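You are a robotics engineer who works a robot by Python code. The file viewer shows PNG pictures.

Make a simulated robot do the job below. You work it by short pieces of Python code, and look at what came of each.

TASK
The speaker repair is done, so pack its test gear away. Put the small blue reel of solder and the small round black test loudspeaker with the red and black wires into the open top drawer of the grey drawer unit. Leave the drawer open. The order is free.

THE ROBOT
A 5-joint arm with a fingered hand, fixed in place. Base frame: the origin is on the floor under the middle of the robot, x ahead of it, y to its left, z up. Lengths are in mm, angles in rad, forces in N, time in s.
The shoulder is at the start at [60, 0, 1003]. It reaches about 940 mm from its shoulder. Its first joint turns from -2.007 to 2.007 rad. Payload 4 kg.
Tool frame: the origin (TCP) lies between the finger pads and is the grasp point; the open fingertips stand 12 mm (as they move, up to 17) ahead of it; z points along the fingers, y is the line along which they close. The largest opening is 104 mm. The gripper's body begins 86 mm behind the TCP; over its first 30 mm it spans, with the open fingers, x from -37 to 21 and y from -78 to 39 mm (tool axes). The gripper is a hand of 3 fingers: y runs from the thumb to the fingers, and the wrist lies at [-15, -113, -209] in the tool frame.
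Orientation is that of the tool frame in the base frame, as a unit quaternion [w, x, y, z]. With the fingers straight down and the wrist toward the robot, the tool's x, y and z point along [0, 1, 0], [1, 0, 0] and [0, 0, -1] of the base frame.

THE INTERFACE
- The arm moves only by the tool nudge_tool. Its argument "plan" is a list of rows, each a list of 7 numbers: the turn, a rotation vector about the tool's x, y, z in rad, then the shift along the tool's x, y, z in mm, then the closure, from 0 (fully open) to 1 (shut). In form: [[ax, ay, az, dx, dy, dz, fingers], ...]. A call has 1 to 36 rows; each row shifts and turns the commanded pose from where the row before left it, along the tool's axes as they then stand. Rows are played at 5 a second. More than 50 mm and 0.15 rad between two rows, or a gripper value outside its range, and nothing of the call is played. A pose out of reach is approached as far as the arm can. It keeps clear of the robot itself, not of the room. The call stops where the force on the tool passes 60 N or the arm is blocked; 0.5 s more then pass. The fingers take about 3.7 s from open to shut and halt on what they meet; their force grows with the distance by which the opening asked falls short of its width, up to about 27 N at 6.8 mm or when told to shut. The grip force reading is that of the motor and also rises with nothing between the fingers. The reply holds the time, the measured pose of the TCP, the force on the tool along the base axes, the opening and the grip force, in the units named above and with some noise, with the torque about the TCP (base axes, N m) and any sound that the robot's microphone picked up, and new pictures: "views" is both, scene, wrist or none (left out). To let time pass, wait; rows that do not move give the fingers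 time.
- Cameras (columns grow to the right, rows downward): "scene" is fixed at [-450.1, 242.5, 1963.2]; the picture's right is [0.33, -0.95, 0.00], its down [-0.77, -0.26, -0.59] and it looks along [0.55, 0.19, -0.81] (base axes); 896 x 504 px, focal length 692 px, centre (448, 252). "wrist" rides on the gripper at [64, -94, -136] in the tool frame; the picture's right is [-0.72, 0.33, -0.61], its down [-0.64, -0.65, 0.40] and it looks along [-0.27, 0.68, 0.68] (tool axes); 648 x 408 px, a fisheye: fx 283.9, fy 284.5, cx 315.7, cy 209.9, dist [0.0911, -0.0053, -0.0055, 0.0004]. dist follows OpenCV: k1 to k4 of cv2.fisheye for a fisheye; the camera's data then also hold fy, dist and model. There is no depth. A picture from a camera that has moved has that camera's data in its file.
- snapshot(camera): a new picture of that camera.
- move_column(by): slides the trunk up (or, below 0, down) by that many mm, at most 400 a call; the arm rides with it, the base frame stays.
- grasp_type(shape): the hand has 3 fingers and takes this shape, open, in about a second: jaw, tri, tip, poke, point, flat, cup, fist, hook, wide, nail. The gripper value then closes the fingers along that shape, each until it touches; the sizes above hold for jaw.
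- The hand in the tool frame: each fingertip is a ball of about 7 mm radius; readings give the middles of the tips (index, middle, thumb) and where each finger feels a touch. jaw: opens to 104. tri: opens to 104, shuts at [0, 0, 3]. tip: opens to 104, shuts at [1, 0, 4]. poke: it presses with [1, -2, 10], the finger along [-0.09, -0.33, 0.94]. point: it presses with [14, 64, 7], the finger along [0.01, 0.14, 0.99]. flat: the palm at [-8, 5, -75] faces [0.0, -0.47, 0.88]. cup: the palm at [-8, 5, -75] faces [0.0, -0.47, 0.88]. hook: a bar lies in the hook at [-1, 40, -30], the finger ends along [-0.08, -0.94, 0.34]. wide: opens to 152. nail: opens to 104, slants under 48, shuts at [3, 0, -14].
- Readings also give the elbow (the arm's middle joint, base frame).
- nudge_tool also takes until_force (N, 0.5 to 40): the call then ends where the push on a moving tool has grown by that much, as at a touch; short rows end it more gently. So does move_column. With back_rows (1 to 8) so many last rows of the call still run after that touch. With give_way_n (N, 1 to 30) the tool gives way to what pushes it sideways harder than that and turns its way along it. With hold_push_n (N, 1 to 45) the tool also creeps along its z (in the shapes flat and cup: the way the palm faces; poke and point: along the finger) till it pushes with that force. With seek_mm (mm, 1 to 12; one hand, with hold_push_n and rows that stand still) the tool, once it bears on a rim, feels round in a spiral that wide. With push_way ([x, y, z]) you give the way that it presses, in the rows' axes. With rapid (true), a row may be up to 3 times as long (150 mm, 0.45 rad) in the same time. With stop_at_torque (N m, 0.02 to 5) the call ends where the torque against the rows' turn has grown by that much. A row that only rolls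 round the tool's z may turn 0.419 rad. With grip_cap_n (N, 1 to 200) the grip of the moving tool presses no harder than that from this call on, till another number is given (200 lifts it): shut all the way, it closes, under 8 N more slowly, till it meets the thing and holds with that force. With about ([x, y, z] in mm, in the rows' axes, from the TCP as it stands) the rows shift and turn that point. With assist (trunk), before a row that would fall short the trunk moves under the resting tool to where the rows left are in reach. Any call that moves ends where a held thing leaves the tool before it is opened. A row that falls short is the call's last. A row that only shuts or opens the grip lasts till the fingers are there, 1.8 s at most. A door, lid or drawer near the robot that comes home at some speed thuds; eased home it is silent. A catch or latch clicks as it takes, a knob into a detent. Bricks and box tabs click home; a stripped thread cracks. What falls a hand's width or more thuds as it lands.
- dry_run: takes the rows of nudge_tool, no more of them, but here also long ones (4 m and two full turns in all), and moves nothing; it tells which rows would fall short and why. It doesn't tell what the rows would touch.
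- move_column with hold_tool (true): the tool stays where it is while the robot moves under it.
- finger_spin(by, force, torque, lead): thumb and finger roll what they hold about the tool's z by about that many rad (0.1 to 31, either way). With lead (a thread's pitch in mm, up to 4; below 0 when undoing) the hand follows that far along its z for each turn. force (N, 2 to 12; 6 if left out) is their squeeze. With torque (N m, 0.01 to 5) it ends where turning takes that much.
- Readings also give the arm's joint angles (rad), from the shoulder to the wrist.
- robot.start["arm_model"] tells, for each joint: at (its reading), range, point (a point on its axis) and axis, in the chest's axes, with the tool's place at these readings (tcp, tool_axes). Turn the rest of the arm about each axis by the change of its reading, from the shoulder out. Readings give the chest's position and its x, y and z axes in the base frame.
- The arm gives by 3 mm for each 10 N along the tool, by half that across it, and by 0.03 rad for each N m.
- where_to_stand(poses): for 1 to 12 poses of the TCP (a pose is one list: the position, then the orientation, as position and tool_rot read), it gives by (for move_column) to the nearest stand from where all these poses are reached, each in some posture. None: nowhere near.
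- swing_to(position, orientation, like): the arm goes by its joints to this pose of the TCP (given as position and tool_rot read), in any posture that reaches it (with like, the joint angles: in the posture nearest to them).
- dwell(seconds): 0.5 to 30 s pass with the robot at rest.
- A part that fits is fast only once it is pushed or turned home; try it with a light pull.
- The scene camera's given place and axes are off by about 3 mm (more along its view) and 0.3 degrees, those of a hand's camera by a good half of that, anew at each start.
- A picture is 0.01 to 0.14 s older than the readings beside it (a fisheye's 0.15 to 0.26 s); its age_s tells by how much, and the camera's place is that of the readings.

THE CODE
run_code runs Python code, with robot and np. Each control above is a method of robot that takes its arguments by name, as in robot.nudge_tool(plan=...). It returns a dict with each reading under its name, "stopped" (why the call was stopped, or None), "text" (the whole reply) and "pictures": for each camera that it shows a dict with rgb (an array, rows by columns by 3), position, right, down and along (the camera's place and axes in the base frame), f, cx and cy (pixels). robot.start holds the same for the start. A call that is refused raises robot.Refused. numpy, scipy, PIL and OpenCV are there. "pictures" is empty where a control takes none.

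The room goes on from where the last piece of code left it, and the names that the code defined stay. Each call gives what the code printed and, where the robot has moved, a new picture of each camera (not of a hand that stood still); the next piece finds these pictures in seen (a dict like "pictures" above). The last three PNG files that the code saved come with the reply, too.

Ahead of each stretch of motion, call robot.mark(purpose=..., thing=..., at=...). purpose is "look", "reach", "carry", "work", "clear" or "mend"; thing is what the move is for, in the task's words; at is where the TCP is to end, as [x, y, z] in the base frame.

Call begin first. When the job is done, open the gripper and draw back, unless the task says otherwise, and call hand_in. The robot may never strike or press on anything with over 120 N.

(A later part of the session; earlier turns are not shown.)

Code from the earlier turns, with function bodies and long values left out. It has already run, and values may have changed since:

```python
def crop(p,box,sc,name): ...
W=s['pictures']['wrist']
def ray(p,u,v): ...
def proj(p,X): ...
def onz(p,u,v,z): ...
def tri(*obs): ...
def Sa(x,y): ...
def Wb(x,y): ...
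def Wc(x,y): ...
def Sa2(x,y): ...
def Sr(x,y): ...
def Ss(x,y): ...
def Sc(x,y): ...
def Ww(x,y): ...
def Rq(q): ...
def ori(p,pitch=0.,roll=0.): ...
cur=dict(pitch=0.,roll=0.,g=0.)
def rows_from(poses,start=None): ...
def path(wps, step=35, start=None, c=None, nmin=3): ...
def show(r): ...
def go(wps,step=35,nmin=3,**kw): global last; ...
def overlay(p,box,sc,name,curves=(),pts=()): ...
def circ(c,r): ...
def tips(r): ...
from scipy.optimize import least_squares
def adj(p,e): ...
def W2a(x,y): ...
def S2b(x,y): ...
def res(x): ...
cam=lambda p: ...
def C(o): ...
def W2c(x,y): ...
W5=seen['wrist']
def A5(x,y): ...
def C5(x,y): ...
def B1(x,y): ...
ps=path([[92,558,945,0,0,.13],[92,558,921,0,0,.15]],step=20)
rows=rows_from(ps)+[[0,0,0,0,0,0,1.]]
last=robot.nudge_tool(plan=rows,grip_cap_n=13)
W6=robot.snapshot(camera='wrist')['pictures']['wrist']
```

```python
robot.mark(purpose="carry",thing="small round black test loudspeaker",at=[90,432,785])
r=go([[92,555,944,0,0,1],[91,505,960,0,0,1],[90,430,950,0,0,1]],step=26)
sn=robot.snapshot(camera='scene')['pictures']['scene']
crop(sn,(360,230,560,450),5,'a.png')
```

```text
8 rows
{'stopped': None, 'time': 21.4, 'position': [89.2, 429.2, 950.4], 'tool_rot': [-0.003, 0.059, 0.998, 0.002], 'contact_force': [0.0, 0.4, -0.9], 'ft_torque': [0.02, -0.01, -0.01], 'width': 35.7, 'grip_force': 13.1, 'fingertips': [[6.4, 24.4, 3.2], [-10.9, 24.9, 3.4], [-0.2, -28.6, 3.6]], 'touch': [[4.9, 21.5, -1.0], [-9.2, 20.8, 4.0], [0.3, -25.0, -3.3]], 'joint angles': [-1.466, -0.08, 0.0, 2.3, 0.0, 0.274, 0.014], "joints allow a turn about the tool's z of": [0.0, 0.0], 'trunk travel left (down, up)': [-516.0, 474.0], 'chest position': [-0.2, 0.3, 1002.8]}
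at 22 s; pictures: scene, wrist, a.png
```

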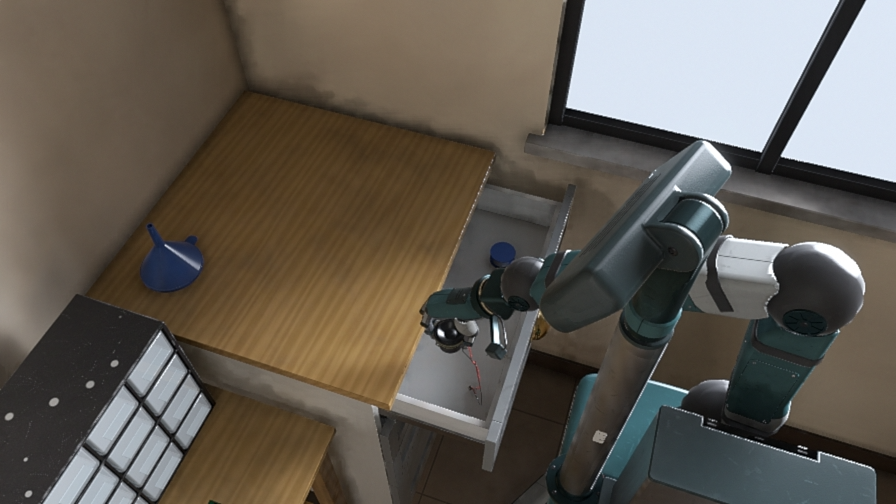

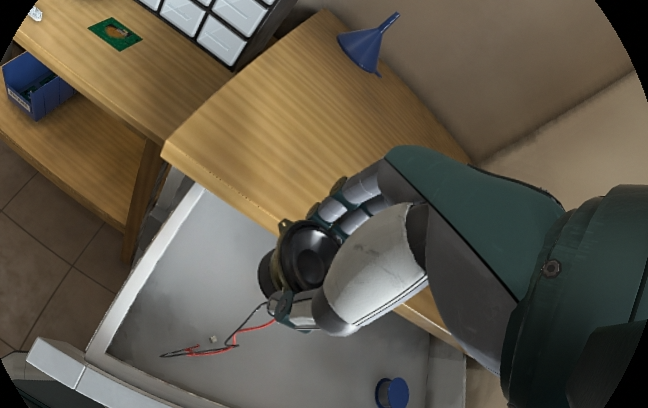

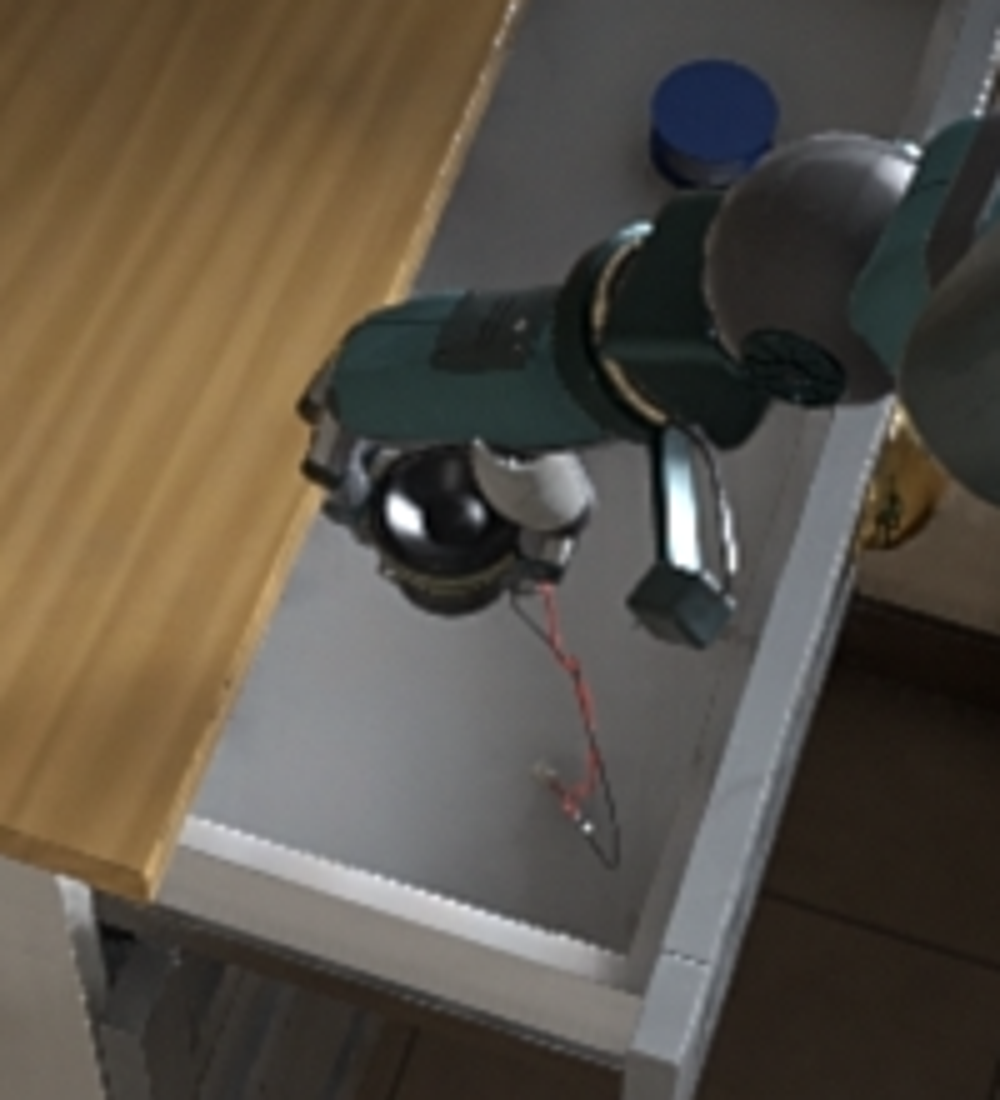

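```python
W7=robot.snapshot(camera='wrist')['pictures']['wrist'];S7=robot.snapshot(camera='scene')['pictures']['scene']
crop(W7,(140,270,300,380),7,'a.png');crop(S7,(430,320,520,420),10,'b.png')
print('plug',tri((cam(S7),360+543/5-.5,230+770/5-.5),(cam(W7),213,339)))
print('bend',tri((cam(S7),360+614/5-.5,230+866/5-.5),(cam(W7),161,356)))
print('mid',tri((cam(S7),360+572/5-.5,230+665/5-.5),(cam(W7),234,342)))
print('knuckle',tri((cam(S7),360+303/5-.5,230+465/5-.5),(cam(W7),385,152)))
```

```text
plug (array([116.1, 400.8, 739.1]), [np.float64(2.7), np.float64(2.7)])
bend (array([ 61.5, 355.9, 795.9]), [np.float64(0.9), np.float64(0.9)])
mid (array([ 94.9, 384.6, 873.3]), [np.float64(0.5), np.float64(0.5)])
knuckle (array([  68.3,  465.1, 1022.7]), [np.float64(8.7), np.float64(8.7)])
at 22 s; pictures: a.png, b.png
```

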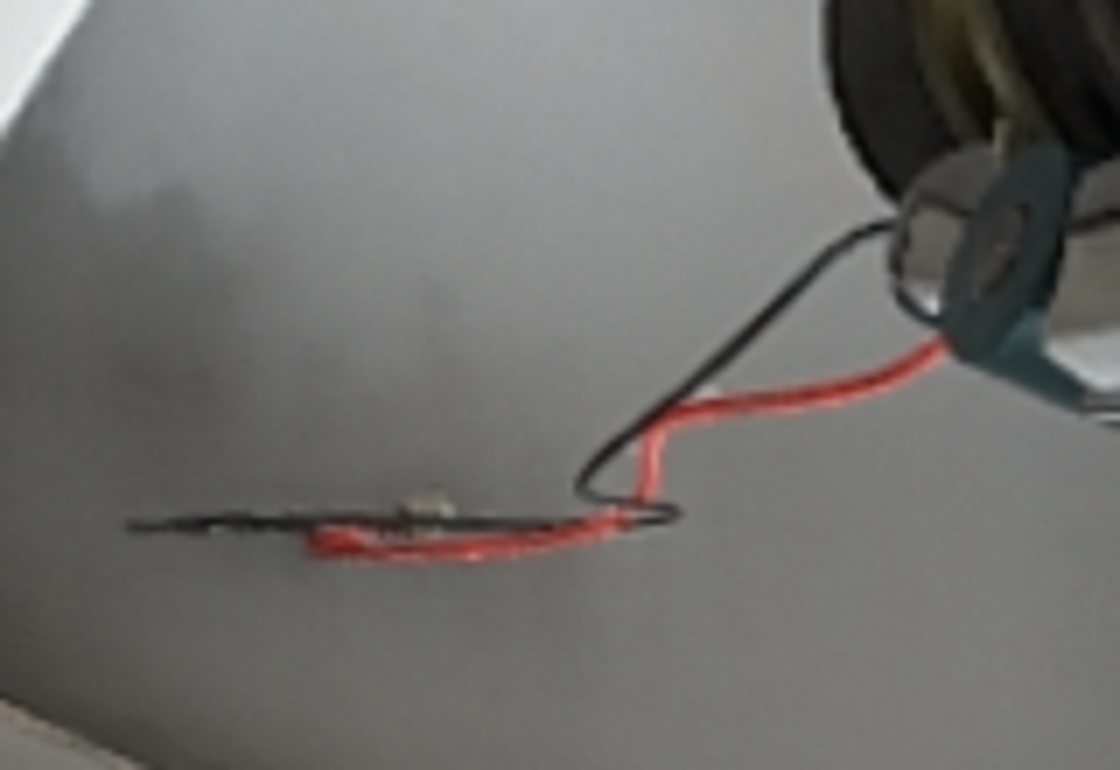

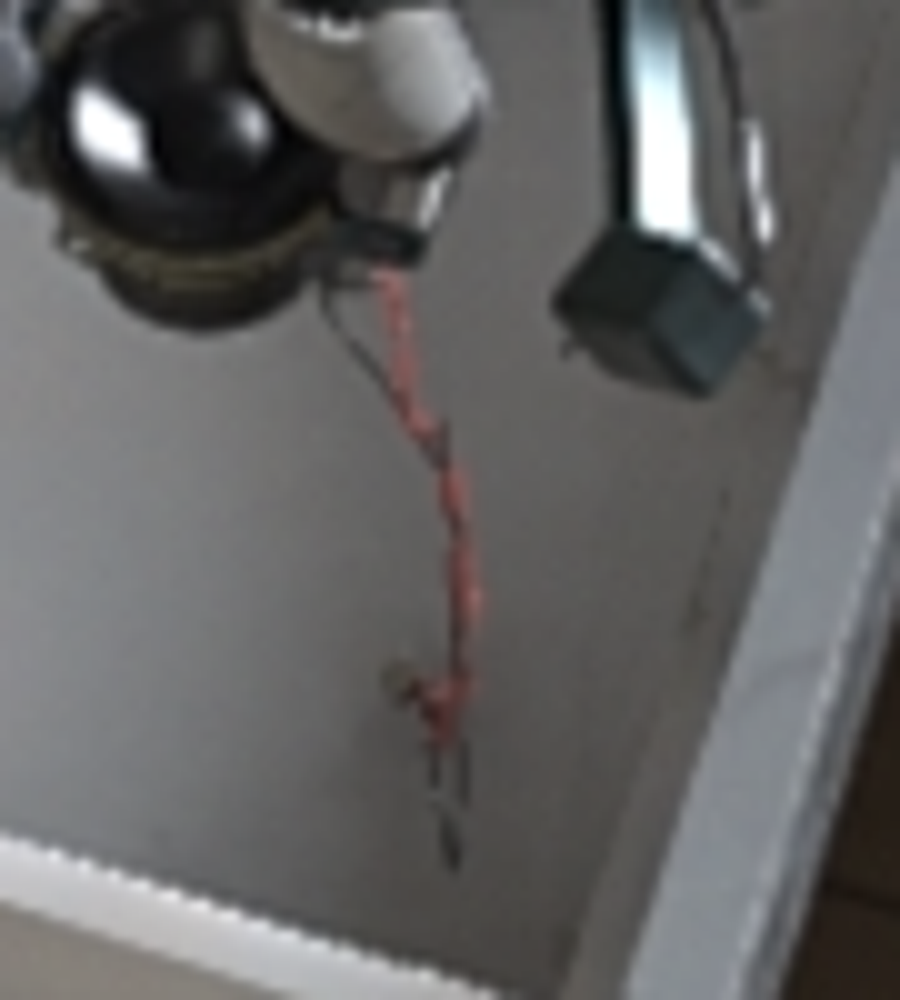

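```python
print(onz(cam(S7),420,311,1005),onz(cam(S7),420.5,323,985))
robot.mark(purpose="carry",thing="small round black test loudspeaker",at=[205,421,785])
r=go([[135,424,885,0,0,1],[195,421,825,0,0,1],[205,421,798,0,0,1]],step=26)
W8=robot.snapshot(camera='wrist')['pictures']['wrist'];S8=robot.snapshot(camera='scene')['pictures']['scene']
crop(S8,(390,250,560,450),5,'a.png')
```

```text
[  88.29792965  477.85972195 1005.        ] [ 78.38301048 473.96212487 985.        ]
10 rows
{'stopped': None, 'time': 24.7, 'position': [204.2, 422.4, 798.0], 'tool_rot': [-0.003, 0.186, 0.983, -0.002], 'contact_force': [-0.5, 0.6, -2.0], 'ft_torque': [0.02, -0.01, 0.03], 'width': 35.7, 'grip_force': 12.6, 'fingertips': [[6.4, 24.4, 3.2], [-10.9, 24.9, 3.4], [-0.2, -28.6, 3.6]], 'touch': [[5.1, 22.1, -0.3], [-9.3, 20.3, 3.9], [0.2, -24.9, -3.8]], 'joint angles': [-1.206, 0.332, 0.0, 2.365, 0.0, -0.199, 0.012], "joints allow a turn about the tool's z of": [0.0, 0.0], 'trunk travel left (down, up)': [-516.0, 474.0], 'chest position': [-0.2, 0.2, 1002.8]}
at 25 s; pictures: scene, wrist, a.png
```

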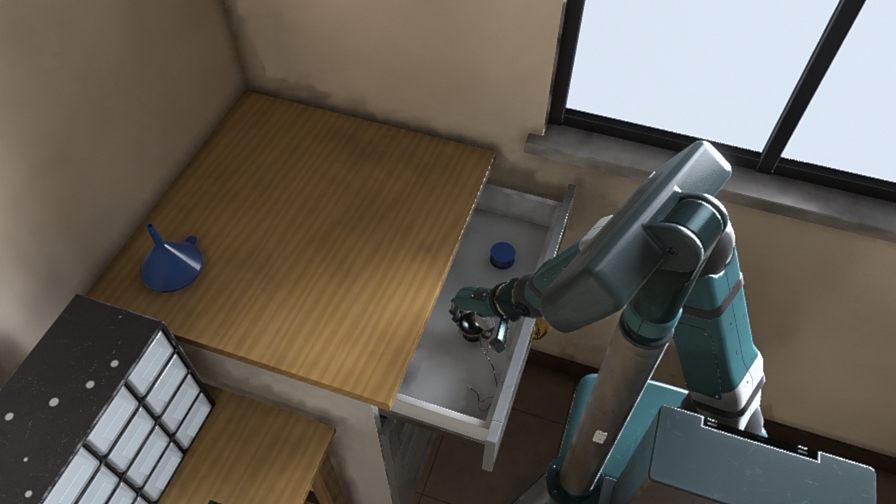

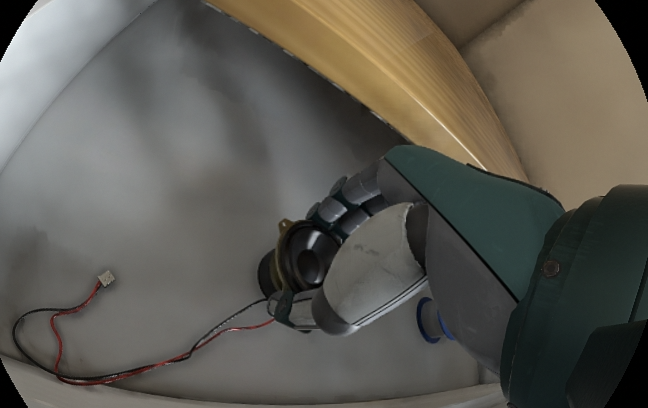

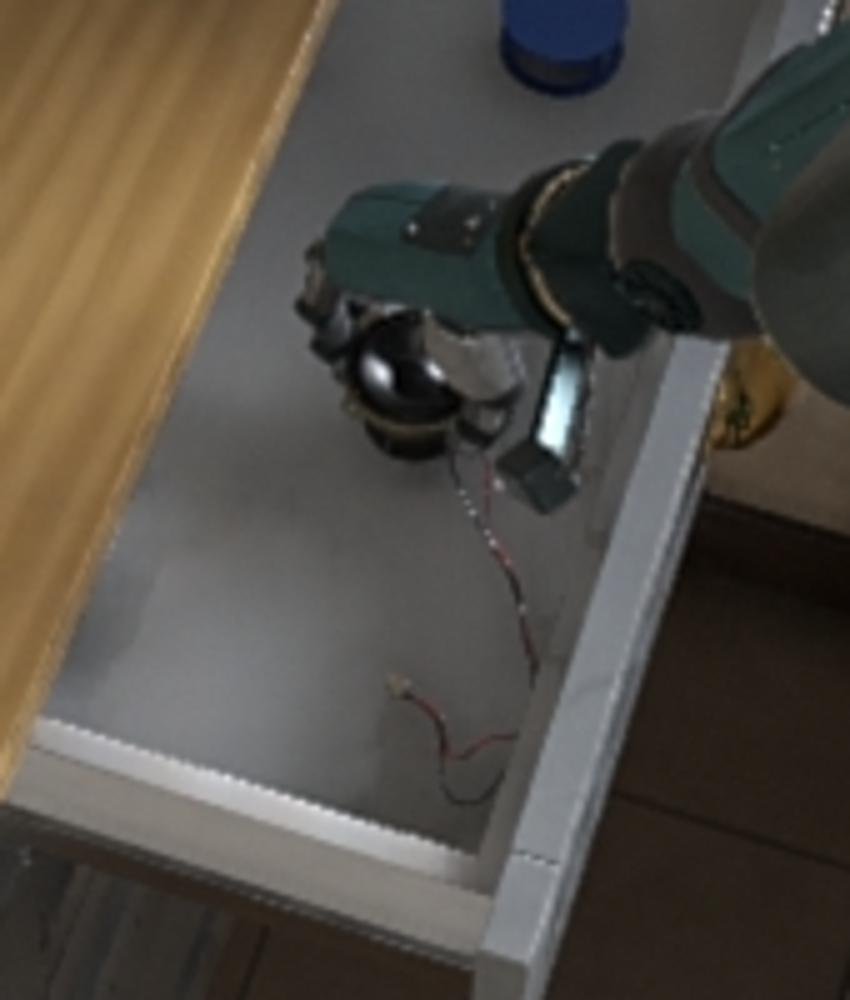

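```python
r=go([[204,421,776,0,0,1]],step=4,until_force=2.5)
```

```text
8 rows
{'stopped': "stopped in row 6: the force on the tool changed by as much as was asked; the commanded pose now lies on the row's line, as far along as the tool got", 'time': 26.5, 'position': [206.1, 420.3, 786.0], 'tool_rot': [-0.003, 0.187, 0.982, -0.001], 'contact_force': [-0.3, -1.0, -0.3], 'ft_torque': [0.01, -0.02, 0.0], 'width': 35.6, 'grip_force': 13.3, 'fingertips': [[6.4, 24.4, 3.2], [-10.9, 24.9, 3.4], [-0.2, -28.6, 3.6]], 'touch': [[4.9, 20.9, -0.7], [-9.4, 19.9, 4.1], [-0.5, -24.9, -4.4]], 'joint angles': [-1.203, 0.367, 0.0, 2.37, 0.0, -0.237, 0.009], "joints allow a turn about the tool's z of": [0.0, 0.0], 'trunk travel left (down, up)': [-516.0, 474.0], 'chest position': [-0.2, 0.2, 1002.7], 'stopped in row 6': "the force on the tool changed by as much as was asked; the commanded pose now lies on the row's line, as far along as the tool got"}
at 26 s; pictures: scene, wrist
```

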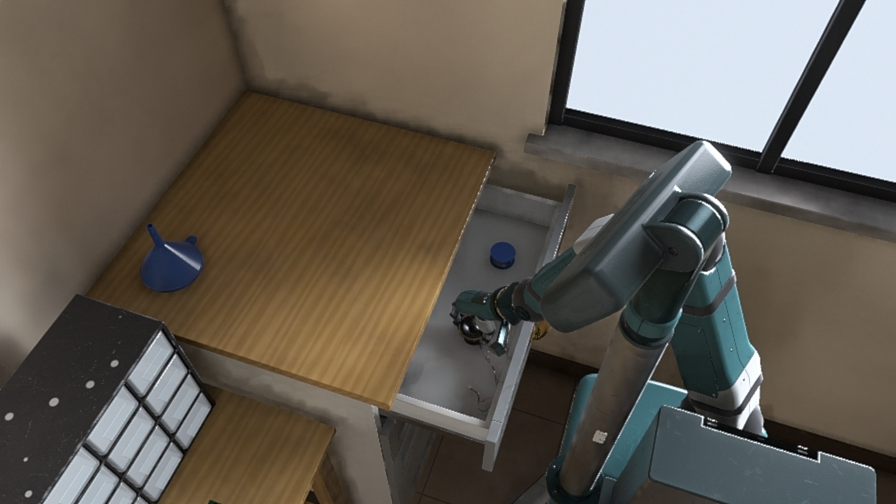

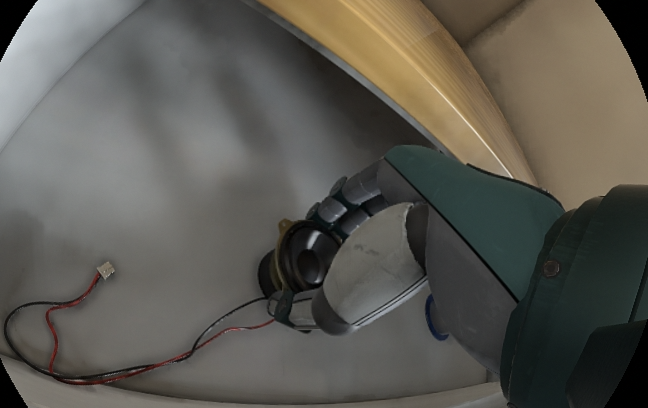

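```python
robot.mark(purpose="clear",thing="small round black test loudspeaker",at=[200,403,1000])
cur['g']=.2
rows=[[0,0,0,0,0,0,.2]]+rows_from(path([[205,418,815,0,0,.2],[203,411,855,0,0,.2],[201,406,925,0,0,.2],[200,403,1000,0,0,0.]],step=36))
last=robot.nudge_tool(plan=rows);cur['g']=0;show(last)
W9=robot.snapshot(camera='wrist')['pictures']['wrist'];S9=robot.snapshot(camera='scene')['pictures']['scene']
crop(S9,(340,180,580,480),4,'a.png')
```

```text
{'stopped': None, 'time': 29.8, 'position': [200.0, 400.5, 1000.2], 'tool_rot': [-0.004, 0.192, 0.981, 0.002], 'contact_force': [-0.1, 0.7, 0.5], 'ft_torque': [0.01, 0.01, 0.0], 'width': 101.2, 'grip_force': 0.0, 'fingertips': [[5.6, 57.3, 2.8], [-11.0, 59.5, 3.9], [-0.2, -59.7, 1.8]], 'joint angles': [-1.197, -0.169, 0.0, 2.234, 0.0, 0.428, 0.016], "joints allow a turn about the tool's z of": [0.0, 0.0], 'trunk travel left (down, up)': [-516.0, 474.0], 'chest position': [-0.2, 0.1, 1002.8]}
at 30 s; pictures: scene, wrist, a.png
```

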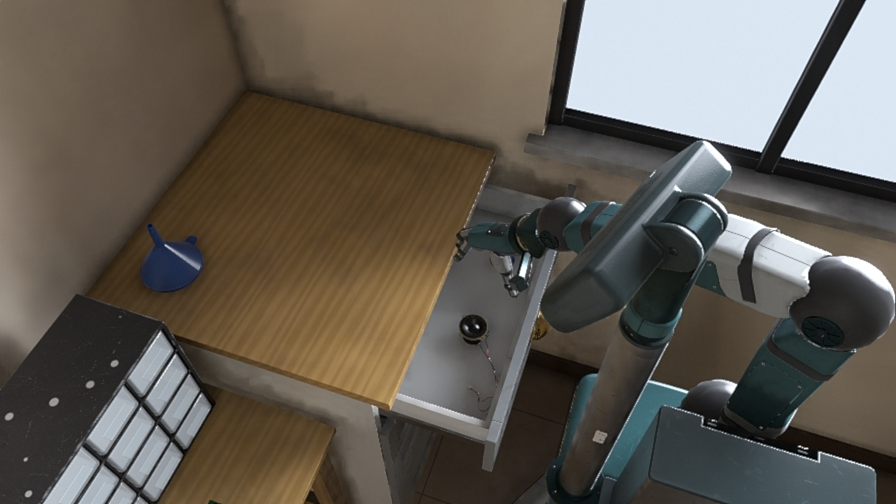

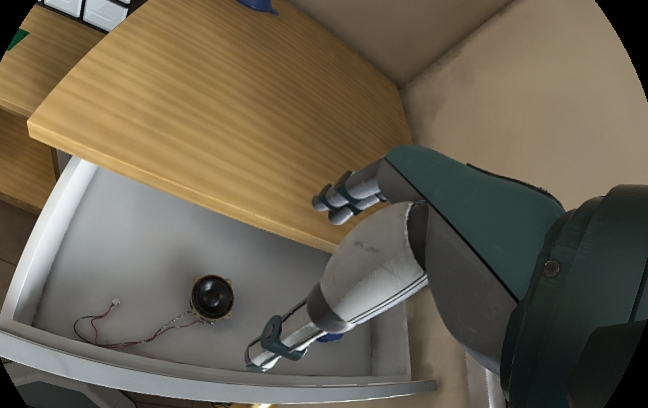

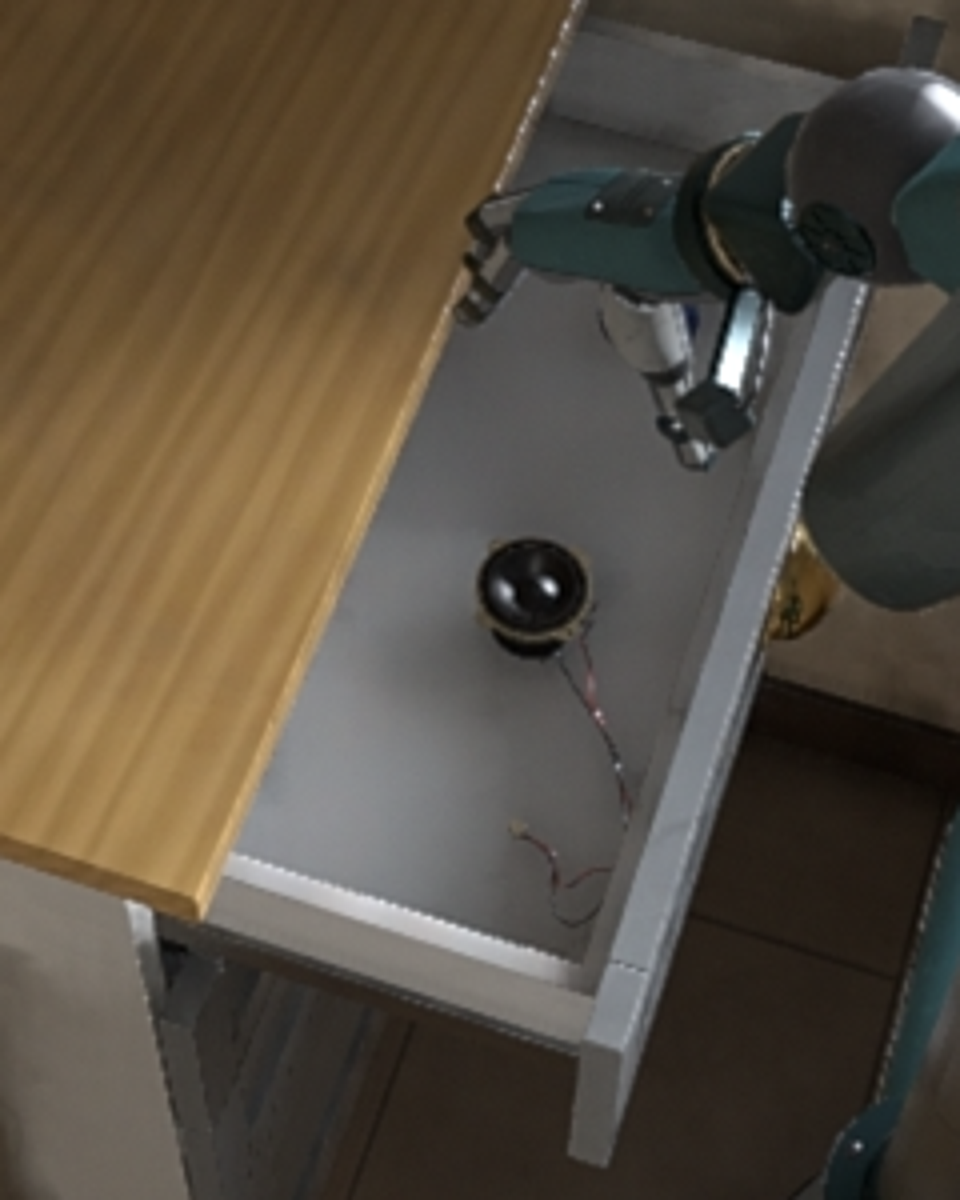

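Request:
hand_in()

```text
Handed in.
```

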